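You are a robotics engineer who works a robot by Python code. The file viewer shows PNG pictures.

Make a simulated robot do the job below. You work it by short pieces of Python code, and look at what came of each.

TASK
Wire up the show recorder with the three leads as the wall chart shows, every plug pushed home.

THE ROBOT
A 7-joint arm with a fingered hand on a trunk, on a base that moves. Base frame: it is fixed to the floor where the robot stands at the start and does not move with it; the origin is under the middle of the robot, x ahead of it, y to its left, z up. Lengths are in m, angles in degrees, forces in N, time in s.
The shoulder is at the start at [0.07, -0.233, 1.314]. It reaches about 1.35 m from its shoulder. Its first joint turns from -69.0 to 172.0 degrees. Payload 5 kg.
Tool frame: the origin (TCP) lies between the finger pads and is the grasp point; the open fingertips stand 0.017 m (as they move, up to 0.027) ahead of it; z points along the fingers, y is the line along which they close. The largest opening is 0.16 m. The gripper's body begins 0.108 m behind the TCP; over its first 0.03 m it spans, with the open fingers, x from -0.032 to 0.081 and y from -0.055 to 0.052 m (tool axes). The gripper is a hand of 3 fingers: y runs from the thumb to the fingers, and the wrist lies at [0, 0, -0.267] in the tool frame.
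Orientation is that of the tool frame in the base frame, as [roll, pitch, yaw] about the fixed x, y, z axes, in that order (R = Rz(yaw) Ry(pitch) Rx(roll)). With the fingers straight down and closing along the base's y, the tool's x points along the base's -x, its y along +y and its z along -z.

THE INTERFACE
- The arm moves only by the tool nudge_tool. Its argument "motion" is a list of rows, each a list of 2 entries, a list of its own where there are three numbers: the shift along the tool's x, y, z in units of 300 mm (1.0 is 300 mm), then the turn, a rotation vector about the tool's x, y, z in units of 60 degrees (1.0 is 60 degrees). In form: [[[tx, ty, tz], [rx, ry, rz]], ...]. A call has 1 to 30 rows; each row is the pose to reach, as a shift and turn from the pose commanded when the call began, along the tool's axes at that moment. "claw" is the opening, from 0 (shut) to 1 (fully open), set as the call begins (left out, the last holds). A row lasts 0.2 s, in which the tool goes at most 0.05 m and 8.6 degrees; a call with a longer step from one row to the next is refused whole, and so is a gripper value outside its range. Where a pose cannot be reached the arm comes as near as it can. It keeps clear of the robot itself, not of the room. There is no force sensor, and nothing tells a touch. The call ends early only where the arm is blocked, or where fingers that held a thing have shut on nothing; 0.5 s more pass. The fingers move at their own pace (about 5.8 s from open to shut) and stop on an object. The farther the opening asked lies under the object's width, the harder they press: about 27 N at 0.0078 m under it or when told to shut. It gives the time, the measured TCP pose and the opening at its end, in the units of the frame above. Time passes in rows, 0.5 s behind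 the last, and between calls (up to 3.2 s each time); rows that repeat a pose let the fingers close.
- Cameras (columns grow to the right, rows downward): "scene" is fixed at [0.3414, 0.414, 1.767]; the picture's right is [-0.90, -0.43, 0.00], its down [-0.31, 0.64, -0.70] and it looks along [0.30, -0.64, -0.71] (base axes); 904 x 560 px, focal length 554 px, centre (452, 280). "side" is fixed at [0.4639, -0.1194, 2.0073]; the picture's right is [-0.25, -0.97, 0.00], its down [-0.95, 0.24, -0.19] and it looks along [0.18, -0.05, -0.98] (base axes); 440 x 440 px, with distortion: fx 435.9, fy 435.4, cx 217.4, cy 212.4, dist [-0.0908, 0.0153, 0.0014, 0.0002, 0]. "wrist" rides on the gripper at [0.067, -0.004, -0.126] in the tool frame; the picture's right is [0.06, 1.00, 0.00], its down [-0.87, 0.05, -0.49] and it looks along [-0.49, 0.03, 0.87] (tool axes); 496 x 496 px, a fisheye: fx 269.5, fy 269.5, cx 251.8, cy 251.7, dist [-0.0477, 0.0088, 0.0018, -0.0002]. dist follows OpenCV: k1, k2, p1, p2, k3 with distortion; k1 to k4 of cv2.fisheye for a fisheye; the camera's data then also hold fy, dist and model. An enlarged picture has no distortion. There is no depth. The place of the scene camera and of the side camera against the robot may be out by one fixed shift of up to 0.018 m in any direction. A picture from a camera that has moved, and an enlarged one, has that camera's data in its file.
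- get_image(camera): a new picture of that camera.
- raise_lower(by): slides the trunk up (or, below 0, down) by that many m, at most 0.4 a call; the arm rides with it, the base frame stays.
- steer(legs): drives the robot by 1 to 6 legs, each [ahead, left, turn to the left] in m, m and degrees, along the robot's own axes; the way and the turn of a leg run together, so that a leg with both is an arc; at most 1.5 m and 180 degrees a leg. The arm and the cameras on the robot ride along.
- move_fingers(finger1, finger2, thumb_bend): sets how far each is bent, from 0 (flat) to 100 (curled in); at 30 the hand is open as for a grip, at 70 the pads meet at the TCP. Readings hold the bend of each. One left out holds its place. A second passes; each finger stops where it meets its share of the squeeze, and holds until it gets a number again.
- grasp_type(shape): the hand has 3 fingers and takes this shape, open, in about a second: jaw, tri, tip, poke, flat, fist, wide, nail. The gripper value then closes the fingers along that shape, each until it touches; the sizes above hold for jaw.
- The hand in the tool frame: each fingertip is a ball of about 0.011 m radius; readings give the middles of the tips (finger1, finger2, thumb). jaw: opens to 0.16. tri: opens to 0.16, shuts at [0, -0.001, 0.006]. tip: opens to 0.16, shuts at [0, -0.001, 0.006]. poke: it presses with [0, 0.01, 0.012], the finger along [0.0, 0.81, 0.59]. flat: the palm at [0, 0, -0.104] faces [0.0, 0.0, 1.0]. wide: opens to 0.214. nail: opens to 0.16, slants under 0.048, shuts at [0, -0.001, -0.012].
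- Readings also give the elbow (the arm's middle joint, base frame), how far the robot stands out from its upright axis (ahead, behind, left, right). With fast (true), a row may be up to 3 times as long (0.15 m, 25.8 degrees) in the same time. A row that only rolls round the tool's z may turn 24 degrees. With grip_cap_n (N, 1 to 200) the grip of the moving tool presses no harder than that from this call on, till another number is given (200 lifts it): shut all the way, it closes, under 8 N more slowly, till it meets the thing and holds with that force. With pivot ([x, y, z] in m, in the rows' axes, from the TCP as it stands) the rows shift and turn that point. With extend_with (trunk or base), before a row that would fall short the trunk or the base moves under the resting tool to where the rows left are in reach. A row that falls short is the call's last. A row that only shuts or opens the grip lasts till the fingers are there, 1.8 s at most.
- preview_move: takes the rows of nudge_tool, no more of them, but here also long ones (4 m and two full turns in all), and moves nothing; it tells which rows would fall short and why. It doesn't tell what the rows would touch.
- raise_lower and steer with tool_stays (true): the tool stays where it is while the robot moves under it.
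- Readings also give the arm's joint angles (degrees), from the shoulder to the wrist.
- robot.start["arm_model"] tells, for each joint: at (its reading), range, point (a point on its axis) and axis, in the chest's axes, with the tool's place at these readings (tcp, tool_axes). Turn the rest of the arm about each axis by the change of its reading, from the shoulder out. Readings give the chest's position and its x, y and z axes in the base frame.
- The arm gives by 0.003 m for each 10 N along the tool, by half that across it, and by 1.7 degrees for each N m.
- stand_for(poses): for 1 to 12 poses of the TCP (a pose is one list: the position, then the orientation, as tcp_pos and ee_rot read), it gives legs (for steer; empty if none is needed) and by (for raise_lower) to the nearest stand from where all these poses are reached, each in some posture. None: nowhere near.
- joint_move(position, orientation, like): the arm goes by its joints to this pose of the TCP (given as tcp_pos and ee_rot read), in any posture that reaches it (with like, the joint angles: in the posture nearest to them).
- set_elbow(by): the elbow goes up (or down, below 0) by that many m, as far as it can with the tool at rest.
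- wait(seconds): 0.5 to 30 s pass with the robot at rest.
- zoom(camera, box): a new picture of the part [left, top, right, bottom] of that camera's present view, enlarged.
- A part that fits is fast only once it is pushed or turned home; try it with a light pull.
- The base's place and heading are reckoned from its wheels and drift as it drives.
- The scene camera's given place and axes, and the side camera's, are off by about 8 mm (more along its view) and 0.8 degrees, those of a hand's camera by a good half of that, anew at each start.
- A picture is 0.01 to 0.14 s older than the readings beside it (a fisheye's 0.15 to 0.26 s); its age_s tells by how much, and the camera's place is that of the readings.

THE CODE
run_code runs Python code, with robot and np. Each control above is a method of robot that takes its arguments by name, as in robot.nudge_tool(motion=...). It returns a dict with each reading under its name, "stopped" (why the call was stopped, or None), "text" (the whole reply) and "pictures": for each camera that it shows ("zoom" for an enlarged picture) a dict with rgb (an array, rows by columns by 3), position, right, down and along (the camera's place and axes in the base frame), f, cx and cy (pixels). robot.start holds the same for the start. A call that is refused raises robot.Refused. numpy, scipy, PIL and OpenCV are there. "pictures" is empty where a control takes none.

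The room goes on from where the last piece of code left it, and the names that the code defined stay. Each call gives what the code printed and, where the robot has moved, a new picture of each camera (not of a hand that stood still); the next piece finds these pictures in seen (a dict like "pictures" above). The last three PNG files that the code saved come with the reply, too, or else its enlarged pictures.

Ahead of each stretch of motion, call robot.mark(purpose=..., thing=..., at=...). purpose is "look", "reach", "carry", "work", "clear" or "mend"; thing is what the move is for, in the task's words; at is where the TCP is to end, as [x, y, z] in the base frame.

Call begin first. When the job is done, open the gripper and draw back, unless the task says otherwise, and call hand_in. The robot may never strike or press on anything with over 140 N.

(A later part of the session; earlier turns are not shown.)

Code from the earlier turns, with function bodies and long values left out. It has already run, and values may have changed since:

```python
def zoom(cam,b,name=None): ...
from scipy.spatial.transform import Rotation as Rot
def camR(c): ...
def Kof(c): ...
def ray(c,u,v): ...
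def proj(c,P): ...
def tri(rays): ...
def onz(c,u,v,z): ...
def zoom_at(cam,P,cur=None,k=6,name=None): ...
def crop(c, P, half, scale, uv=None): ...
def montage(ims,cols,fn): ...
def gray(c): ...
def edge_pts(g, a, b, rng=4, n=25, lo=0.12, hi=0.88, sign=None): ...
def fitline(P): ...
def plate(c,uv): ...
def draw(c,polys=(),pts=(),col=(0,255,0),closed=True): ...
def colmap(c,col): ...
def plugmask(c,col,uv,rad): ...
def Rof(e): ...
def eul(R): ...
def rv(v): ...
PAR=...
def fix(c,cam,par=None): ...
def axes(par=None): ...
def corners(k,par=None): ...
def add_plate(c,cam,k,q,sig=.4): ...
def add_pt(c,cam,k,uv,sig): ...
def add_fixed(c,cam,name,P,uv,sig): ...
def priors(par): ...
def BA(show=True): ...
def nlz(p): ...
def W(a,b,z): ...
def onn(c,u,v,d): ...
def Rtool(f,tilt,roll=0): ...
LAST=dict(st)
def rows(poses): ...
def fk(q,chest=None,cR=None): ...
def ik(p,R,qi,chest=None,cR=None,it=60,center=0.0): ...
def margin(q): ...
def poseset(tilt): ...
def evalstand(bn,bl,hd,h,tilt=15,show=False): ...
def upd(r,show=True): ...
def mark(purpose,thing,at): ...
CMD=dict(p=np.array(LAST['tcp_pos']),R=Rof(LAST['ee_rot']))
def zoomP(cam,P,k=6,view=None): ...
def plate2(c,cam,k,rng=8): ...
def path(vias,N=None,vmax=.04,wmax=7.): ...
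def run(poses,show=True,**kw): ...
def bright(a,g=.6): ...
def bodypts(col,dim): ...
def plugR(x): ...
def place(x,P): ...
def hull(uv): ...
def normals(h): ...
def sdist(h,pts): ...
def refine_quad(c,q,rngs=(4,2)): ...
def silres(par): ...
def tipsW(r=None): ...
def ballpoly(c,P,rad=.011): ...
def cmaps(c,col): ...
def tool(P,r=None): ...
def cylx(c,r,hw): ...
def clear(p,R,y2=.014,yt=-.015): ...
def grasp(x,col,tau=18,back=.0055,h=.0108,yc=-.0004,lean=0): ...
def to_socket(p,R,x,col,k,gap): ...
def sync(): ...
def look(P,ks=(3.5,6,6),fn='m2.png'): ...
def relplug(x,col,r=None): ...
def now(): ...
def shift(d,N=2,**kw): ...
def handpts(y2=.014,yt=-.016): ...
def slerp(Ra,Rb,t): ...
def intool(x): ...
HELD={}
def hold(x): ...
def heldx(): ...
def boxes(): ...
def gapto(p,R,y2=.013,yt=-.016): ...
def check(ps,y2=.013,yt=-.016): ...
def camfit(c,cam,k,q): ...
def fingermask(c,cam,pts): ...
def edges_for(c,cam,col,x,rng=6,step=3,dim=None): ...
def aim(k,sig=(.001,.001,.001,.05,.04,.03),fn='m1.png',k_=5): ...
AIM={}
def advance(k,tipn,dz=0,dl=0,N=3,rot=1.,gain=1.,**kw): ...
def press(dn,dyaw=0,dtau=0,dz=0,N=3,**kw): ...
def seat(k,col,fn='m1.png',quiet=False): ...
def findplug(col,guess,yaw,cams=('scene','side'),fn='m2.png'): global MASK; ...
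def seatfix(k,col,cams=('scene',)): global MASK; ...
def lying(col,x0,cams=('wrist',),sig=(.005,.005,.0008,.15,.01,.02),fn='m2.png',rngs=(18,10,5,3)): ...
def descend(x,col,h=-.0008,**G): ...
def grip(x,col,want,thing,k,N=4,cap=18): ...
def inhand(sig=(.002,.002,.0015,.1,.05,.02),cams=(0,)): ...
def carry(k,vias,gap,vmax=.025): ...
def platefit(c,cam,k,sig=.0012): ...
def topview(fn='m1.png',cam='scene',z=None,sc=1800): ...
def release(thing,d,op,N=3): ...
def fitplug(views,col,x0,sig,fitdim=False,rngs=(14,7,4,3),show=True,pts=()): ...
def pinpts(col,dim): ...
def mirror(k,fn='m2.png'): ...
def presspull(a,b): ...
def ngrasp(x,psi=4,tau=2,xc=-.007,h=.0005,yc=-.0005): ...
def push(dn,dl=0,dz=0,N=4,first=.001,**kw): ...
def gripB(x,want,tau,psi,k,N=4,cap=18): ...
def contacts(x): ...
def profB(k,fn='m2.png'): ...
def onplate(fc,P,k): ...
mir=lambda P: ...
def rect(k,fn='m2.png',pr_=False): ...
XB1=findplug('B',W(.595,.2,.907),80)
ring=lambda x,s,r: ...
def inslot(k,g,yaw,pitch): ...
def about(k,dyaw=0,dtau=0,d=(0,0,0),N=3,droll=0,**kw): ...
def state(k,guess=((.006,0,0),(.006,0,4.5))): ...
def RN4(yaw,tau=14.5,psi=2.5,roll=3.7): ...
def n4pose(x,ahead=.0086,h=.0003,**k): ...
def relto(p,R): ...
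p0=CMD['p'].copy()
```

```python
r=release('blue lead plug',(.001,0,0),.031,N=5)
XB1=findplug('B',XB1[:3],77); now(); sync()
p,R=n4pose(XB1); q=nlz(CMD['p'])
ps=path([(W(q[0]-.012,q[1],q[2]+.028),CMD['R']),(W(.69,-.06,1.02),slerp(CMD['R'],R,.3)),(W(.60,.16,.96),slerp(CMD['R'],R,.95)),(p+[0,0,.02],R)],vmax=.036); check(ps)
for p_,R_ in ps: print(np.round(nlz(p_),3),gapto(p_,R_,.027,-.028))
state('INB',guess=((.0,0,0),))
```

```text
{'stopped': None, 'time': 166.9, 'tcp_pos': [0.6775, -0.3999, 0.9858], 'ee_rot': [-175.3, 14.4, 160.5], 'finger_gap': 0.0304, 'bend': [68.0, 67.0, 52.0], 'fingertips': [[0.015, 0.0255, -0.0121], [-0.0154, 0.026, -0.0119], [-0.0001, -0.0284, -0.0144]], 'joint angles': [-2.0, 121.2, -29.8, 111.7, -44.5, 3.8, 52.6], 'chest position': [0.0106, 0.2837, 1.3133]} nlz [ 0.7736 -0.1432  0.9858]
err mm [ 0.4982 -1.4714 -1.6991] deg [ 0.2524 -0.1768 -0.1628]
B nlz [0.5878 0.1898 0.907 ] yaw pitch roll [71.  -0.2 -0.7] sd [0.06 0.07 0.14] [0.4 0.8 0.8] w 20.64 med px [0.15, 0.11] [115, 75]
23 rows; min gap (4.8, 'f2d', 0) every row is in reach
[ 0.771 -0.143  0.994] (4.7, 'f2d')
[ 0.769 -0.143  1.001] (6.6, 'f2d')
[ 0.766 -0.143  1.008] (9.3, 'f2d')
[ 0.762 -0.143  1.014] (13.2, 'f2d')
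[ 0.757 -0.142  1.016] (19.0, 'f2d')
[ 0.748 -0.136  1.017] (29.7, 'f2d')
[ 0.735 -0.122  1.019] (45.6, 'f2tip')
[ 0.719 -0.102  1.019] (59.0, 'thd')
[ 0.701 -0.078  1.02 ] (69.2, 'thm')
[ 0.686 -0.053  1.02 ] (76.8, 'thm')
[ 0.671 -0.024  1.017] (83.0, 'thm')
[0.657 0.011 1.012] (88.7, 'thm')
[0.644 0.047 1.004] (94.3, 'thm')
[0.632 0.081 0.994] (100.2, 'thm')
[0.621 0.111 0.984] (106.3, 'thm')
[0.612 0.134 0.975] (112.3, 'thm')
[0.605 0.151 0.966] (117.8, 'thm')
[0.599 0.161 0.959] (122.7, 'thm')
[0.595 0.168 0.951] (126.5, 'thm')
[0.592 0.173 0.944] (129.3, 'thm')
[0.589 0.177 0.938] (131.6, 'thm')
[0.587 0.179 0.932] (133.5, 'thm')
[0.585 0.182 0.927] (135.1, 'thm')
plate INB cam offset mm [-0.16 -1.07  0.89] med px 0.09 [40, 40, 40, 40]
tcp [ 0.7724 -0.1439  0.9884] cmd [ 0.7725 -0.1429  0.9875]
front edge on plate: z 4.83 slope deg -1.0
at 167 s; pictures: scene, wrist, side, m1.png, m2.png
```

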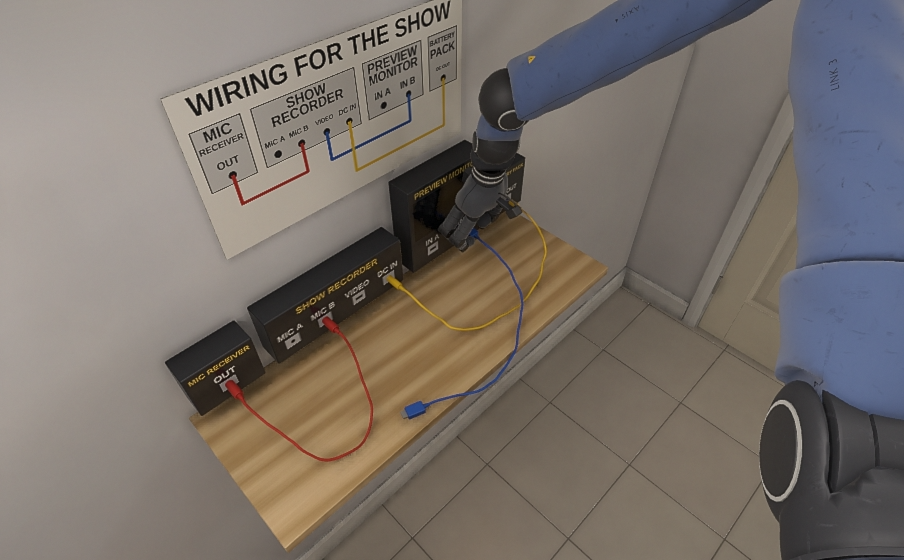

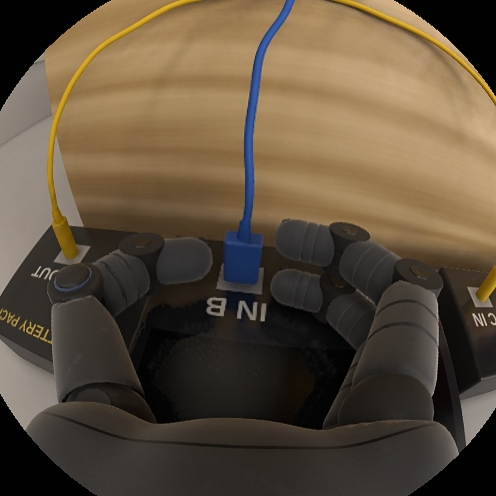

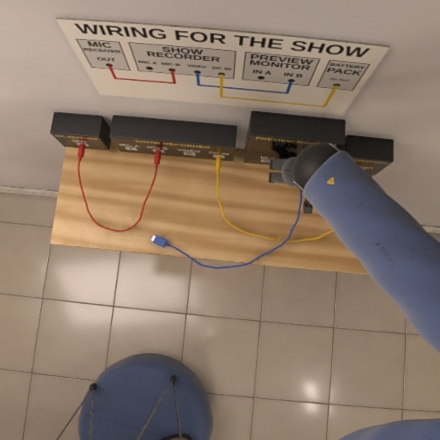

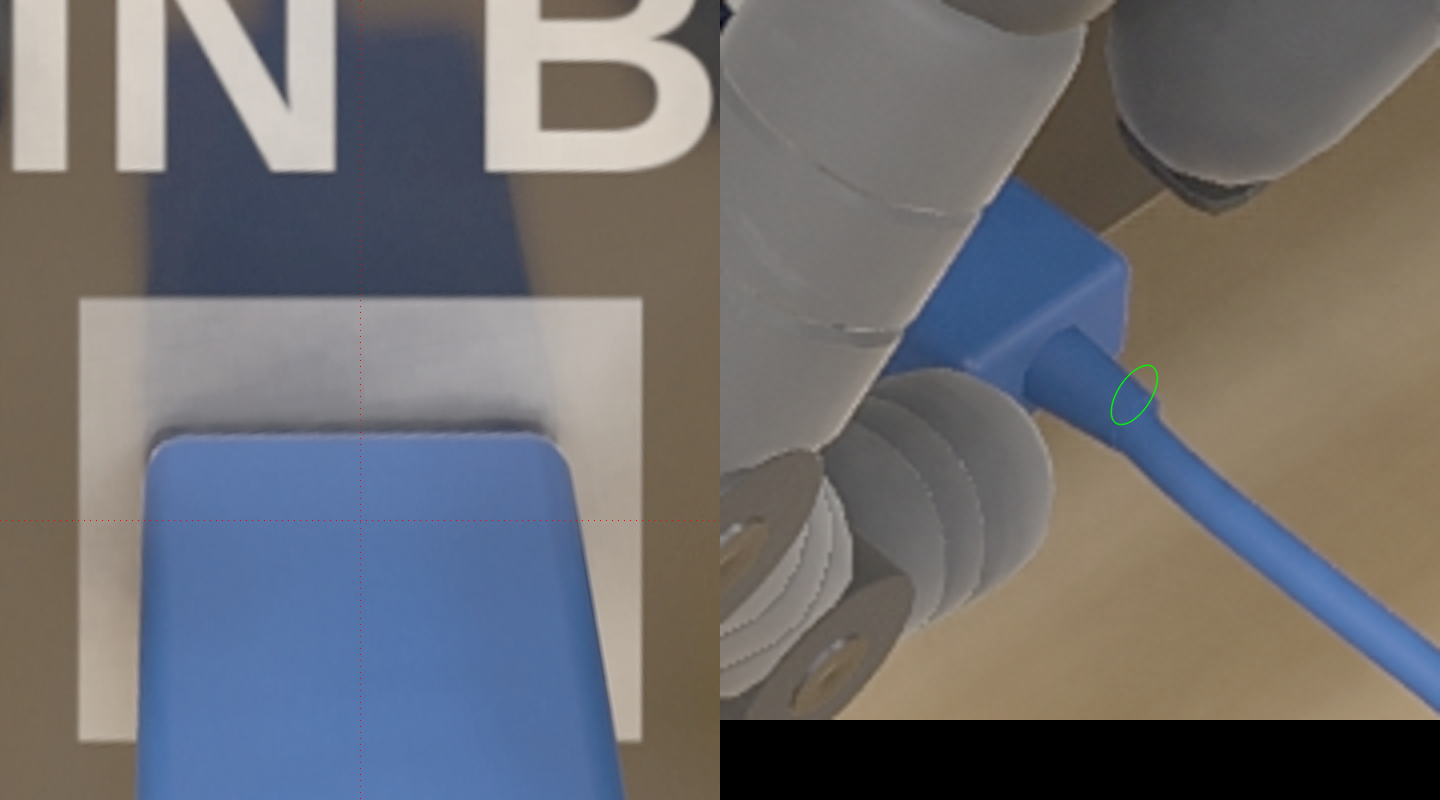

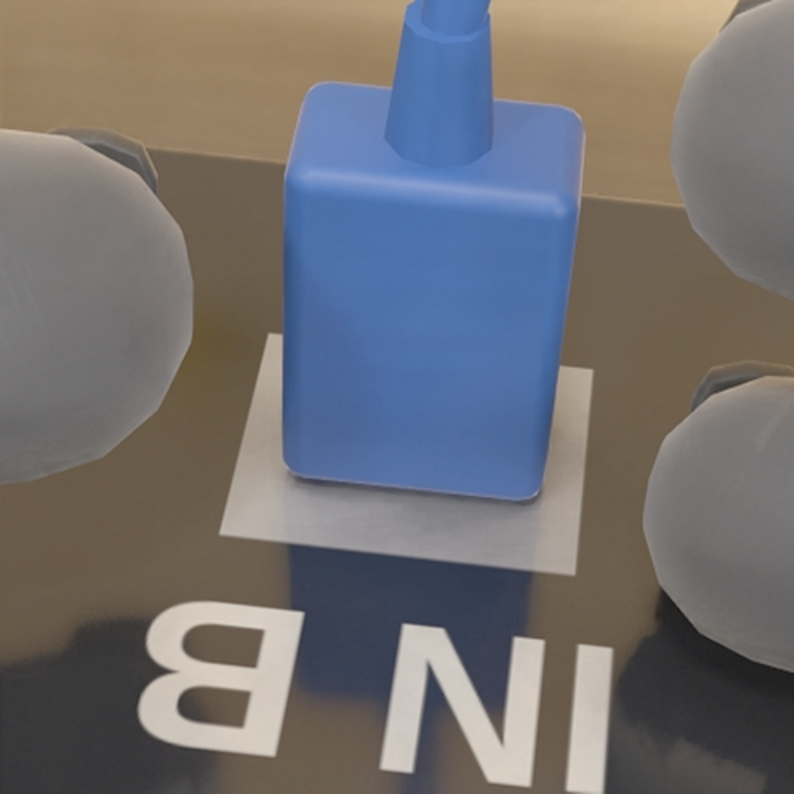

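```python
n,l=axes(); MASK=True
a=zoomP('wrist',PAR['INB']-.014*n,k=5); d=platefit(a,'wrist','INB'); a2=dict(a); a2['position']=np.array(a['position'])+d
b=zoomP('scene',PAR['INB']-.02*n,k=6)
for V in([(a2,'wrist'),(b,'scene')],[(a2,'wrist')]):
    xx,dim,im,E=fitplug(V,'B',inslot('INB',.0005,0,1),(.002,.002,.002,.05,.05,.03),rngs=(8,5,3)); print('face',nlz(place(xx,np.array([dim[0]/2,0,0]))-PAR['INB'])*1000)
    if len(V)==2: montage(im,2,'m1.png')
```

```text
plate INB cam offset mm [-0.21 -1.03  0.98] med px 0.09 [40, 40, 40, 40]
B nlz [ 0.7834 -0.1449  0.9839] yaw pitch roll [-0.3  4.4 -1.3] sd [0.16 0.08 0.17] [0.1 0.2 0.3] w 21.06 med px [0.33, 0.14] [250, 23]
face [-0.1268  0.239  -0.0778]
B nlz [ 0.782  -0.1448  0.9853] yaw pitch roll [-0.3  4.3 -1.3] sd [0.66 0.3  0.72] [0.1 0.3 0.3] w 20.81 med px [0.36] [250]
face [-1.6556  0.3453  1.2812]
at 167 s; pictures: m1.png
```

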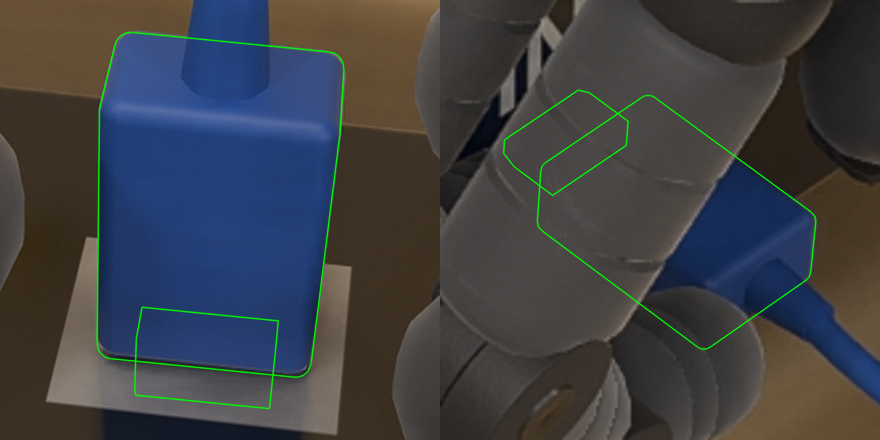

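```python
mark('reach','blue lead plug',p); r=run(ps)
XP=lying('B',XB1,sig=(.005,.005,.0012,.15,.003,.003)); contacts(XP)
p,R=relto(*n4pose(XP)); print(nlz(p-CMD['p'])*1000, np.degrees(Rot.from_matrix(R@CMD['R'].T).as_rotvec()))
```

```text
{'stopped': None, 'time': 171.9, 'tcp_pos': [0.6134, -0.0316, 0.9231], 'ee_rot': [-176.0, 14.2, -125.9], 'finger_gap': 0.0309, 'bend': [68.0, 67.0, 52.0], 'fingertips': [[0.015, 0.0255, -0.0121], [-0.0154, 0.026, -0.0119], [-0.0006, -0.0286, -0.0128]], 'joint angles': [-27.2, 122.5, -1.3, 135.9, -34.5, -7.3, 10.2], 'chest position': [0.011, 0.2869, 1.313]} nlz [0.587  0.1808 0.9231]
err mm [ 1.6113 -0.7197 -4.2064] deg [-0.3195  0.0169 -0.3093]
B nlz [0.5867 0.1895 0.9065] yaw pitch roll [71.1  0.   0. ] sd [0.37 0.46 0.67] [0.1 0.1 0.1] w 20.54 med px [0.11] [159]
plug centre in tool mm [-3.9  4.4 19.7] psi 2.1 tau 14.2 roll 3.3
f1 [-26.9  21.9  24.7] dist 24.7
f2 [ 2.6 23.9 31.9] dist 29.3
th [-10.  -31.2  32.9] dist 34.1
[ -2.9508   0.8898 -18.0805] [ 0.4558 -0.0914  0.4661]
at 172 s; pictures: scene, wrist, side, m2.png
```

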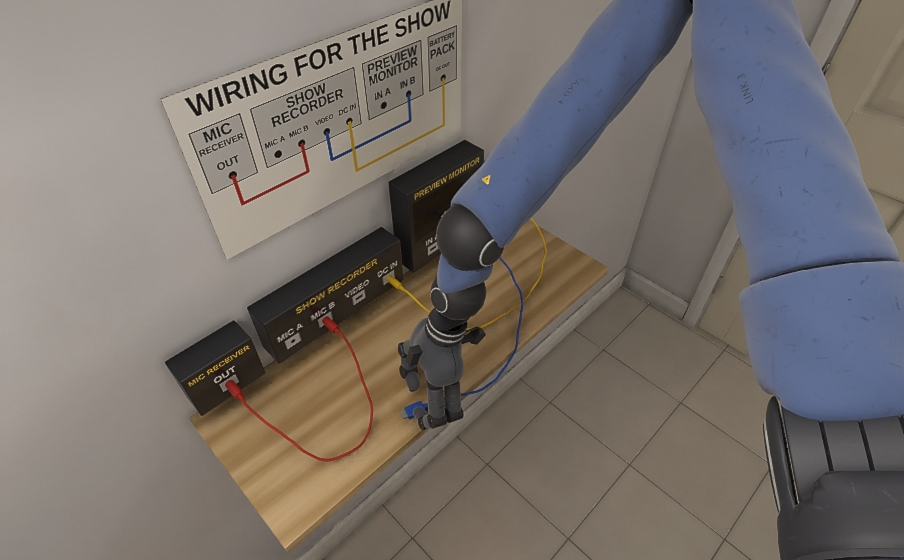

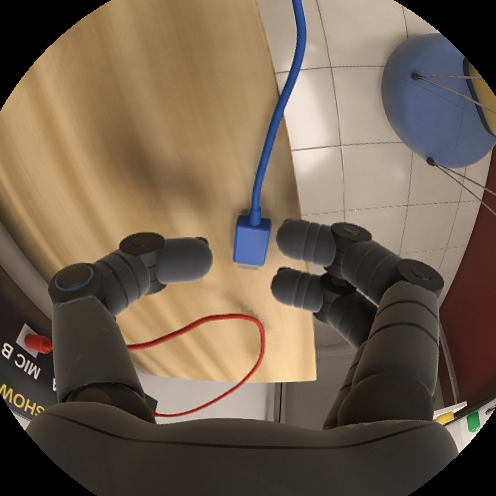

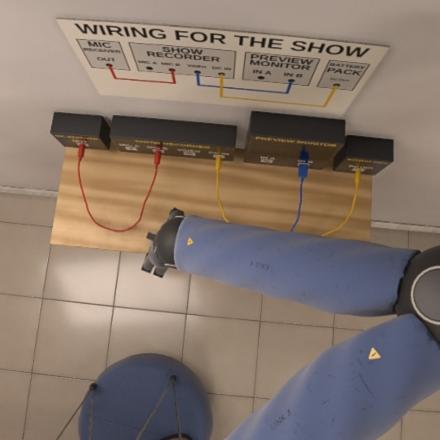

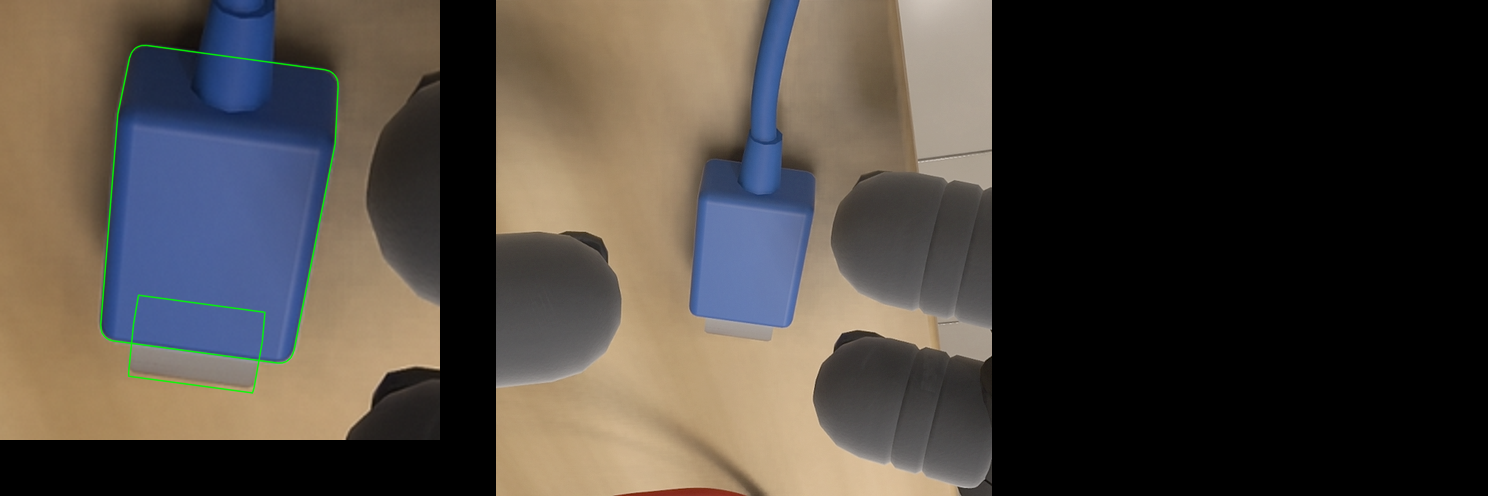

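```python
mark('reach','blue lead plug',n4pose(XP)[0])
p0=CMD['p'].copy(); R0=CMD['R'].copy(); dd=p-p0
r=run([(p0+dd*[b,b,a],slerp(R0,R,b)) for a,b in((.22,.5),(.58,.9),(.86,1),(1,1))])
XP=lying('B',XP,sig=(.005,.005,.0012,.15,.003,.003)); contacts(XP)
p,R=relto(*n4pose(XP)); print(nlz(p-CMD['p'])*1000)
```

```text
{'stopped': None, 'time': 173.0, 'tcp_pos': [0.611, -0.0288, 0.9073], 'ee_rot': [-176.0, 14.6, -125.5], 'finger_gap': 0.0309, 'bend': [68.0, 67.0, 52.0], 'fingertips': [[0.015, 0.0255, -0.0121], [-0.0154, 0.026, -0.0119], [-0.0006, -0.0286, -0.0128]], 'joint angles': [-29.8, 121.6, -0.7, 135.6, -33.5, -9.1, 8.8], 'chest position': [0.011, 0.2872, 1.313]} nlz [0.5838 0.1826 0.9073]
err mm [ 1.347   0.1971 -1.9259] deg [-0.4491 -0.1257 -0.3769]
B nlz [0.5845 0.1895 0.9062] yaw pitch roll [71.   0.1  0. ] sd [0.42 0.51 0.64] [0.1 0.1 0.1] w 20.5 med px [0.21] [170]
plug centre in tool mm [-6.3  1.   2.4] psi 2.6 tau 14.7 roll 3.1
f1 [-25.3  23.9   7. ] dist 16.7
f2 [ 4.1 26.3 14.4] dist 18.0
th [ -8.  -29.   15.3] dist 20.9
[-1.4224 -1.5642 -0.511 ]
at 173 s; pictures: scene, wrist, side, m2.png
```

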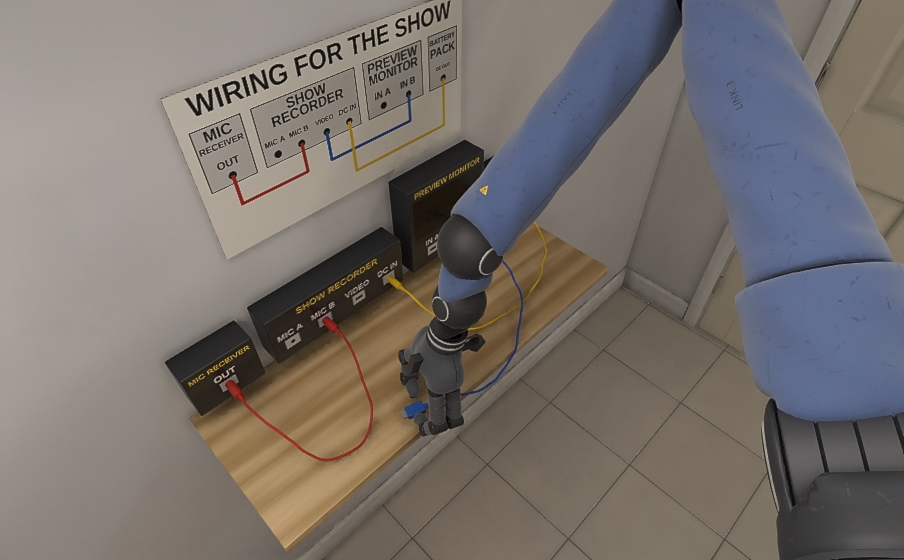

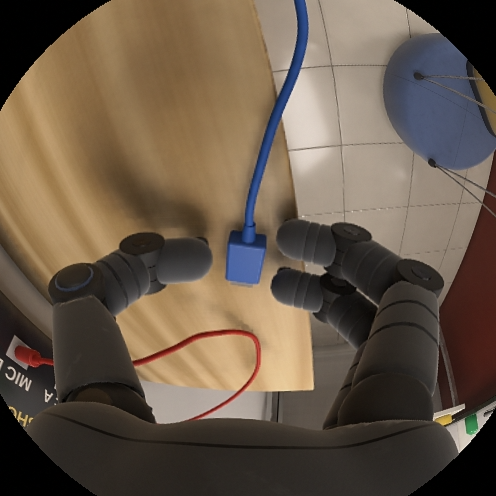

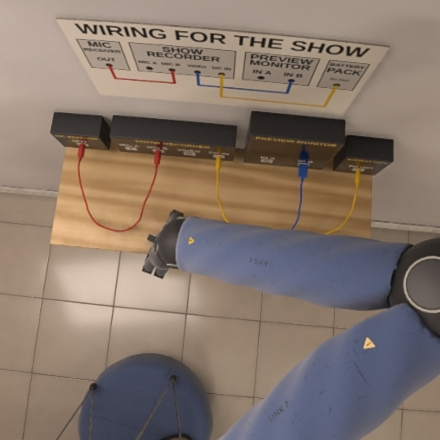

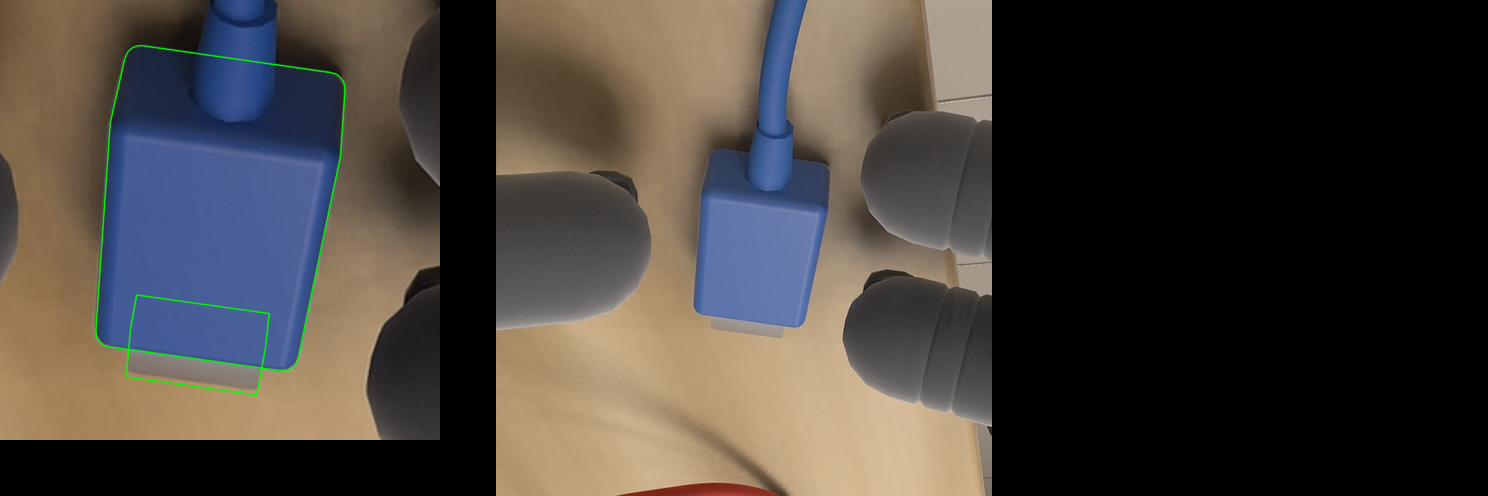

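```python
r=run([(CMD['p']+W(-.0013,-.0018,-.0007),CMD['R'])]*4,claw=0,grip_cap_n=8)
mark('carry','blue lead plug',PAR['VIDEO']-.045*axes()[0])
p0=CMD['p'].copy(); r=run([(p0+W(z*.15,0,z),CMD['R']) for z in(.0003,.003,.008,.014,.021)],claw=0,grip_cap_n=12)
now(); HELD.update(col='B',c=np.array([-.0092,-.0006,.003]),R=Rof(LAST['ee_rot']).T@plugR(XP))
x=inhand(sig=(.002,.002,.0015,.1,.15,.2),cams=(0,)); contacts(x)
x2=inhand(sig=(.002,.002,.0015,.1,.15,.2),cams=(1,)); contacts(x2); hold(x)
```

```text
{'stopped': None, 'time': 174.9, 'tcp_pos': [0.6094, -0.031, 0.9062], 'ee_rot': [-176.0, 14.6, -125.5], 'finger_gap': 0.0094, 'bend': [74.0, 72.0, 57.0], 'fingertips': [[0.0151, 0.0113, -0.0115], [-0.0148, 0.0159, -0.0105], [-0.0005, -0.0198, -0.0132]], 'joint angles': [-29.6, 121.4, -1.0, 135.6, -33.5, -9.2, 8.5], 'chest position': [0.0107, 0.2873, 1.313]} nlz [0.583  0.18   0.9062]
err mm [ 1.899  -0.6184 -2.3259] deg [-0.4491 -0.1257 -0.3769]
{'stopped': None, 'time': 176.3, 'tcp_pos': [0.614, -0.0313, 0.9256], 'ee_rot': [-176.0, 14.6, -125.5], 'finger_gap': 0.009, 'bend': [74.0, 72.0, 57.0], 'fingertips': [[0.0151, 0.0113, -0.0115], [-0.0148, 0.0159, -0.0105], [-0.0003, -0.0187, -0.0136]], 'joint angles': [-26.6, 121.9, -1.6, 136.0, -34.6, -7.2, 9.3], 'chest position': [0.0105, 0.2871, 1.3129]} nlz [0.5875 0.1813 0.9256]
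err mm [ 3.1726  0.6782 -3.9259] deg [-0.4491 -0.1257 -0.3769]
B nlz [0.5901 0.1902 0.9249] yaw pitch roll [70.9  0.9  0.3] sd [0.44 0.52 0.66] [0.5 0.6 0.6] w 20.55 med px [0.09] [71]
plug centre in tool mm [-9.2 -0.8  3.4] psi 2.8 tau 13.9 roll 3.5
f1 [-27.7  11.4   7.8] dist 12.2
f2 [ 1.3 17.8 13.6] dist 10.7
th [-11.8 -17.4  15.7] dist 12.1
B nlz [0.592  0.1889 0.9256] yaw pitch roll [67.8 -5.1 -3.4] sd [0.34 0.52 0.99] [0.8 1.3 7.6] w 20.58 med px [0.24] [72]
plug centre in tool mm [-8.6 -3.   2.7] psi 5.7 tau 20.0 roll -0.8
f1 [-28.3  11.8   5. ] dist 12.7
f2 [-0.4 19.2 14.1] dist 12.1
th [-11.8 -16.6  12.8] dist 9.3
at 176 s; pictures: scene, wrist, side, m1.png, m2.png
```

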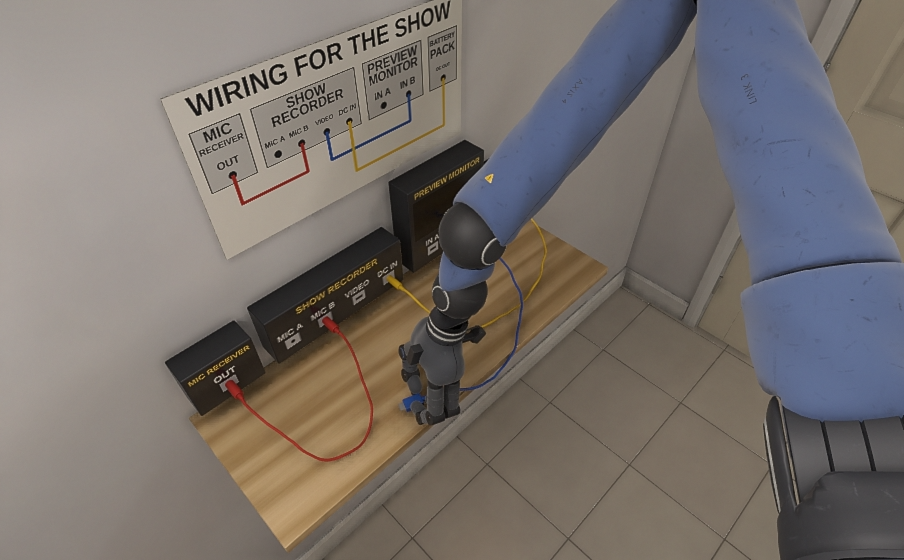

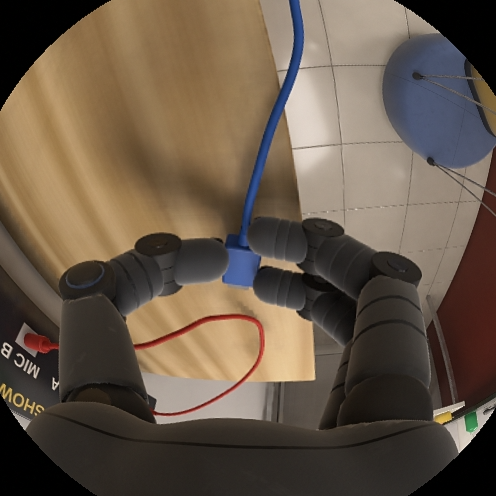

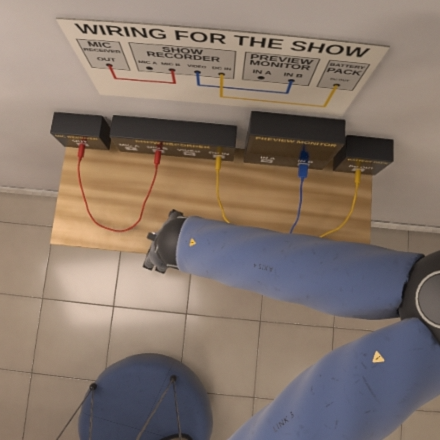

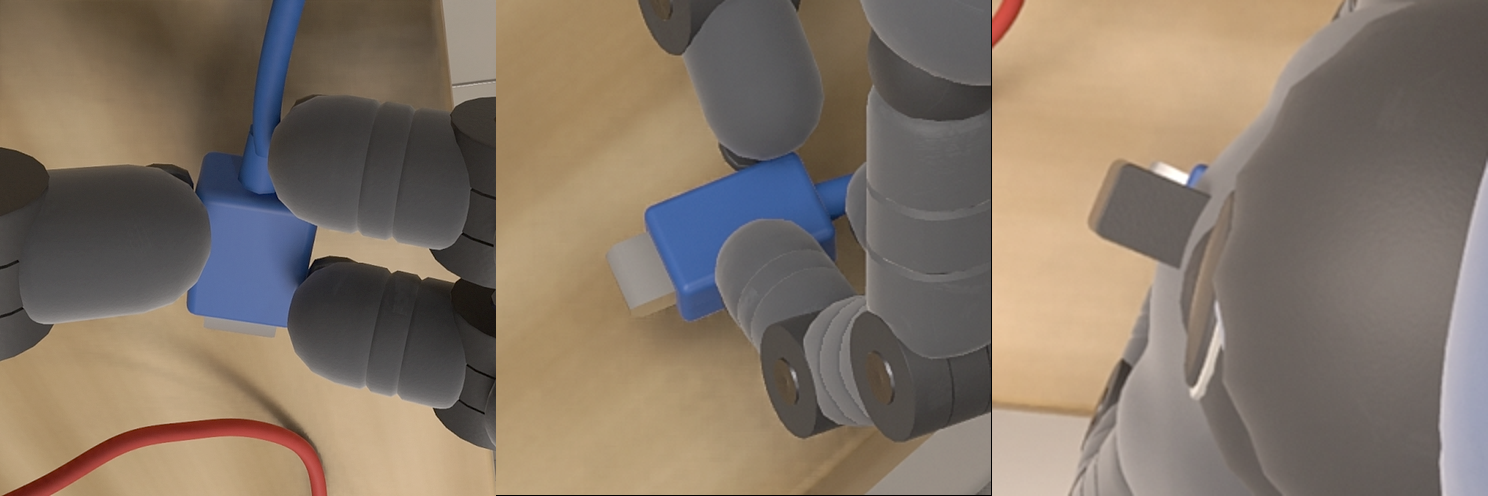

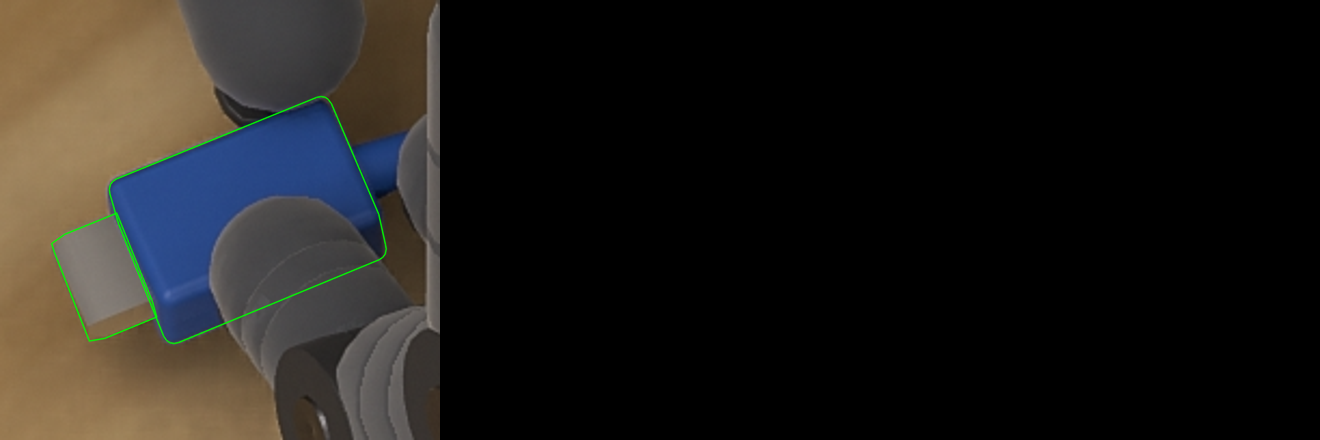

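```python
ps=carry('VIDEO',[(.635,.157,.978,.5),(.715,.134,.989,1.)],.018,vmax=.024); mark('carry','blue lead plug',ps[-1][0]); r=run(ps)
xw=aim('VIDEO',sig=(.001,.001,.001,.05,.04,.08),k_=4.5); fc=rect('VIDEO'); contacts(AIM['x'])
```

```text
gap when home (3.9, 'f2d')
23 rows; min gap (21.9, 'f2d', 22) every row is in reach
{'stopped': None, 'time': 181.3, 'tcp_pos': [0.7555, -0.1352, 0.9864], 'ee_rot': [-175.8, 13.4, 164.1], 'finger_gap': 0.0087, 'bend': [74.0, 72.0, 57.0], 'fingertips': [[0.0151, 0.0113, -0.0115], [-0.0148, 0.0159, -0.0105], [-0.0003, -0.0187, -0.0136]], 'joint angles': [-31.6, 132.3, 5.5, 119.1, -46.1, 1.7, 77.5], 'chest position': [0.0119, 0.2858, 1.3128]} nlz [0.756  0.1322 0.9864]
err mm [ 0.1941 -1.4169 -0.2129] deg [0.2231 0.2182 0.4374]
B nlz [0.7655 0.1333 0.9845] yaw pitch roll [ 0.5 -0.3 -0.1] sd [0.42 0.17 0.45] [0.3 0.4 0.4] w 20.61 med px [0.09] [90]
plug centre in tool mm [-9.2 -0.9  3.4] psi 2.7 tau 13.8 roll 3.3
plate VIDEO cam offset mm [ 1.68 -1.61  1.16] med px 0.02 [40, 36, 0, 16]
tip - socket (n,l,z) mm [-7.09 -1.38 -0.06] face [-16.39  -1.46  -0.01]
f1 [-27.7  11.5   7.8] dist 12.2
f2 [ 1.3 17.9 13.6] dist 10.8
th [-11.9 -17.3  15.6] dist 11.9
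at 181 s; pictures: scene, wrist, side, m1.png, m2.png
```

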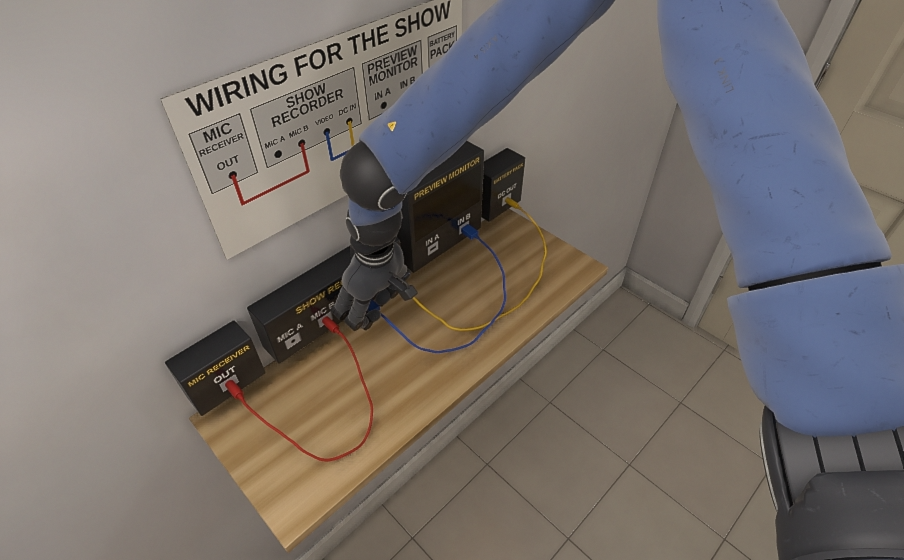

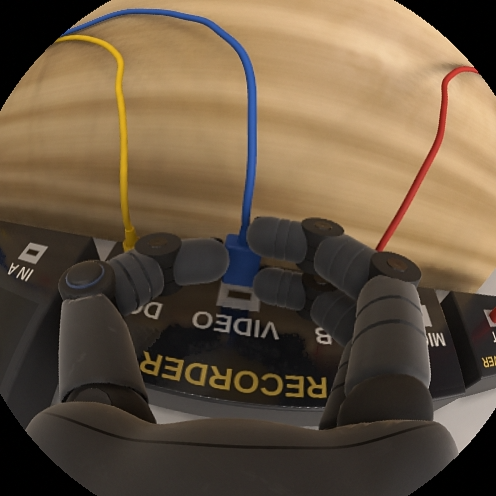

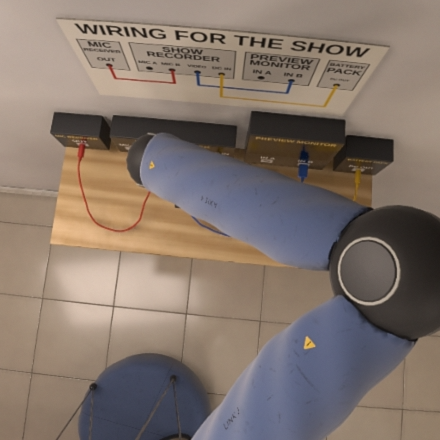

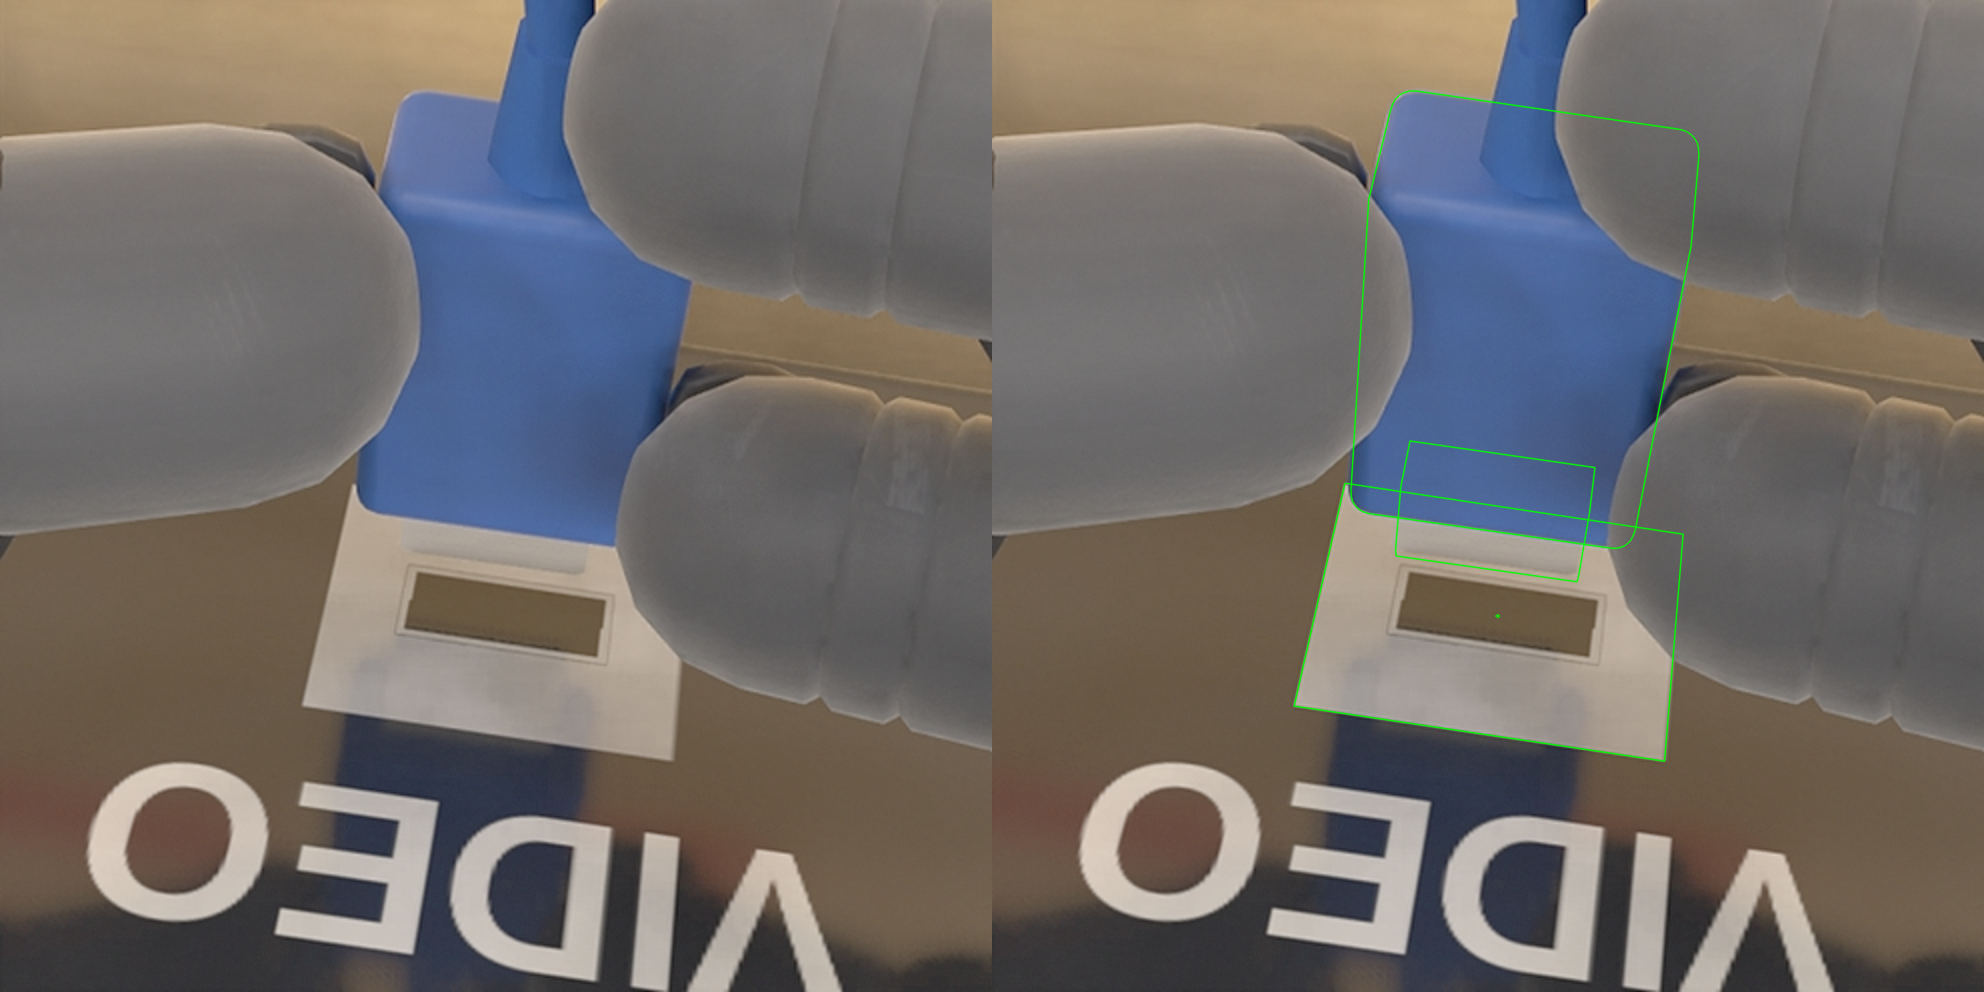

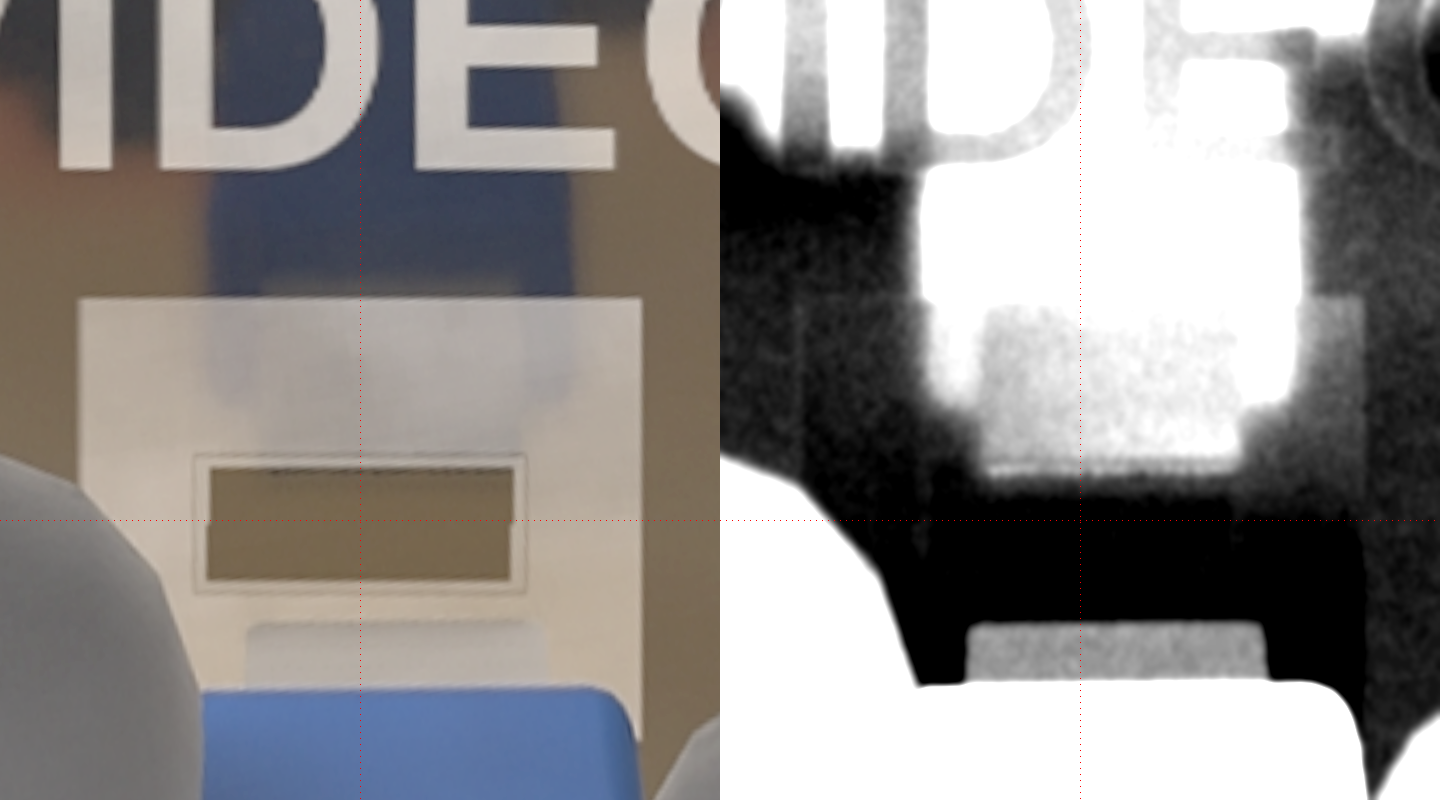

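```python
mark('work','blue lead plug into VIDEO',CMD['p']+W(.017,.0016,.0013))
p0=CMD['p'].copy(); r=run([(p0+W(*d),CMD['R']) for d in((.0012,.0008,.0008),(.0025,.0013,.0013),(.0037,.0013,.0013))])
xw=aim('VIDEO',sig=(.001,.001,.001,.05,.04,.08),k_=4.5,fn='m0.png'); fc=rect('VIDEO')
```

```text
{'stopped': None, 'time': 182.1, 'tcp_pos': [0.7605, -0.1329, 0.9856], 'ee_rot': [-175.8, 13.4, 164.1], 'finger_gap': 0.0087, 'bend': [74.0, 72.0, 57.0], 'fingertips': [[0.0151, 0.0113, -0.0115], [-0.0148, 0.0159, -0.0105], [-0.0003, -0.0187, -0.0136]], 'joint angles': [-31.7, 132.5, 5.7, 118.7, -46.1, 2.1, 77.5], 'chest position': [0.0118, 0.2858, 1.3128]} nlz [0.7599 0.1361 0.9856]
err mm [ 0.4014  1.1591 -2.3129] deg [0.2231 0.2182 0.4374]
B nlz [0.768  0.1343 0.988 ] yaw pitch roll [ 0.6 -0.3 -0.1] sd [0.42 0.17 0.45] [0.3 0.4 0.4] w 20.62 med px [0.08] [91]
plug centre in tool mm [-9.2 -0.9  3.3] psi 2.7 tau 13.8 roll 3.3
plate VIDEO cam offset mm [ 1.18 -1.22 -0.77] med px 0.02 [40, 27, 0, 12]
tip - socket (n,l,z) mm [-5.07  0.07  1.58] face [-14.37  -0.04   1.63]
at 182 s; pictures: scene, wrist, side, m0.png, m2.png
```

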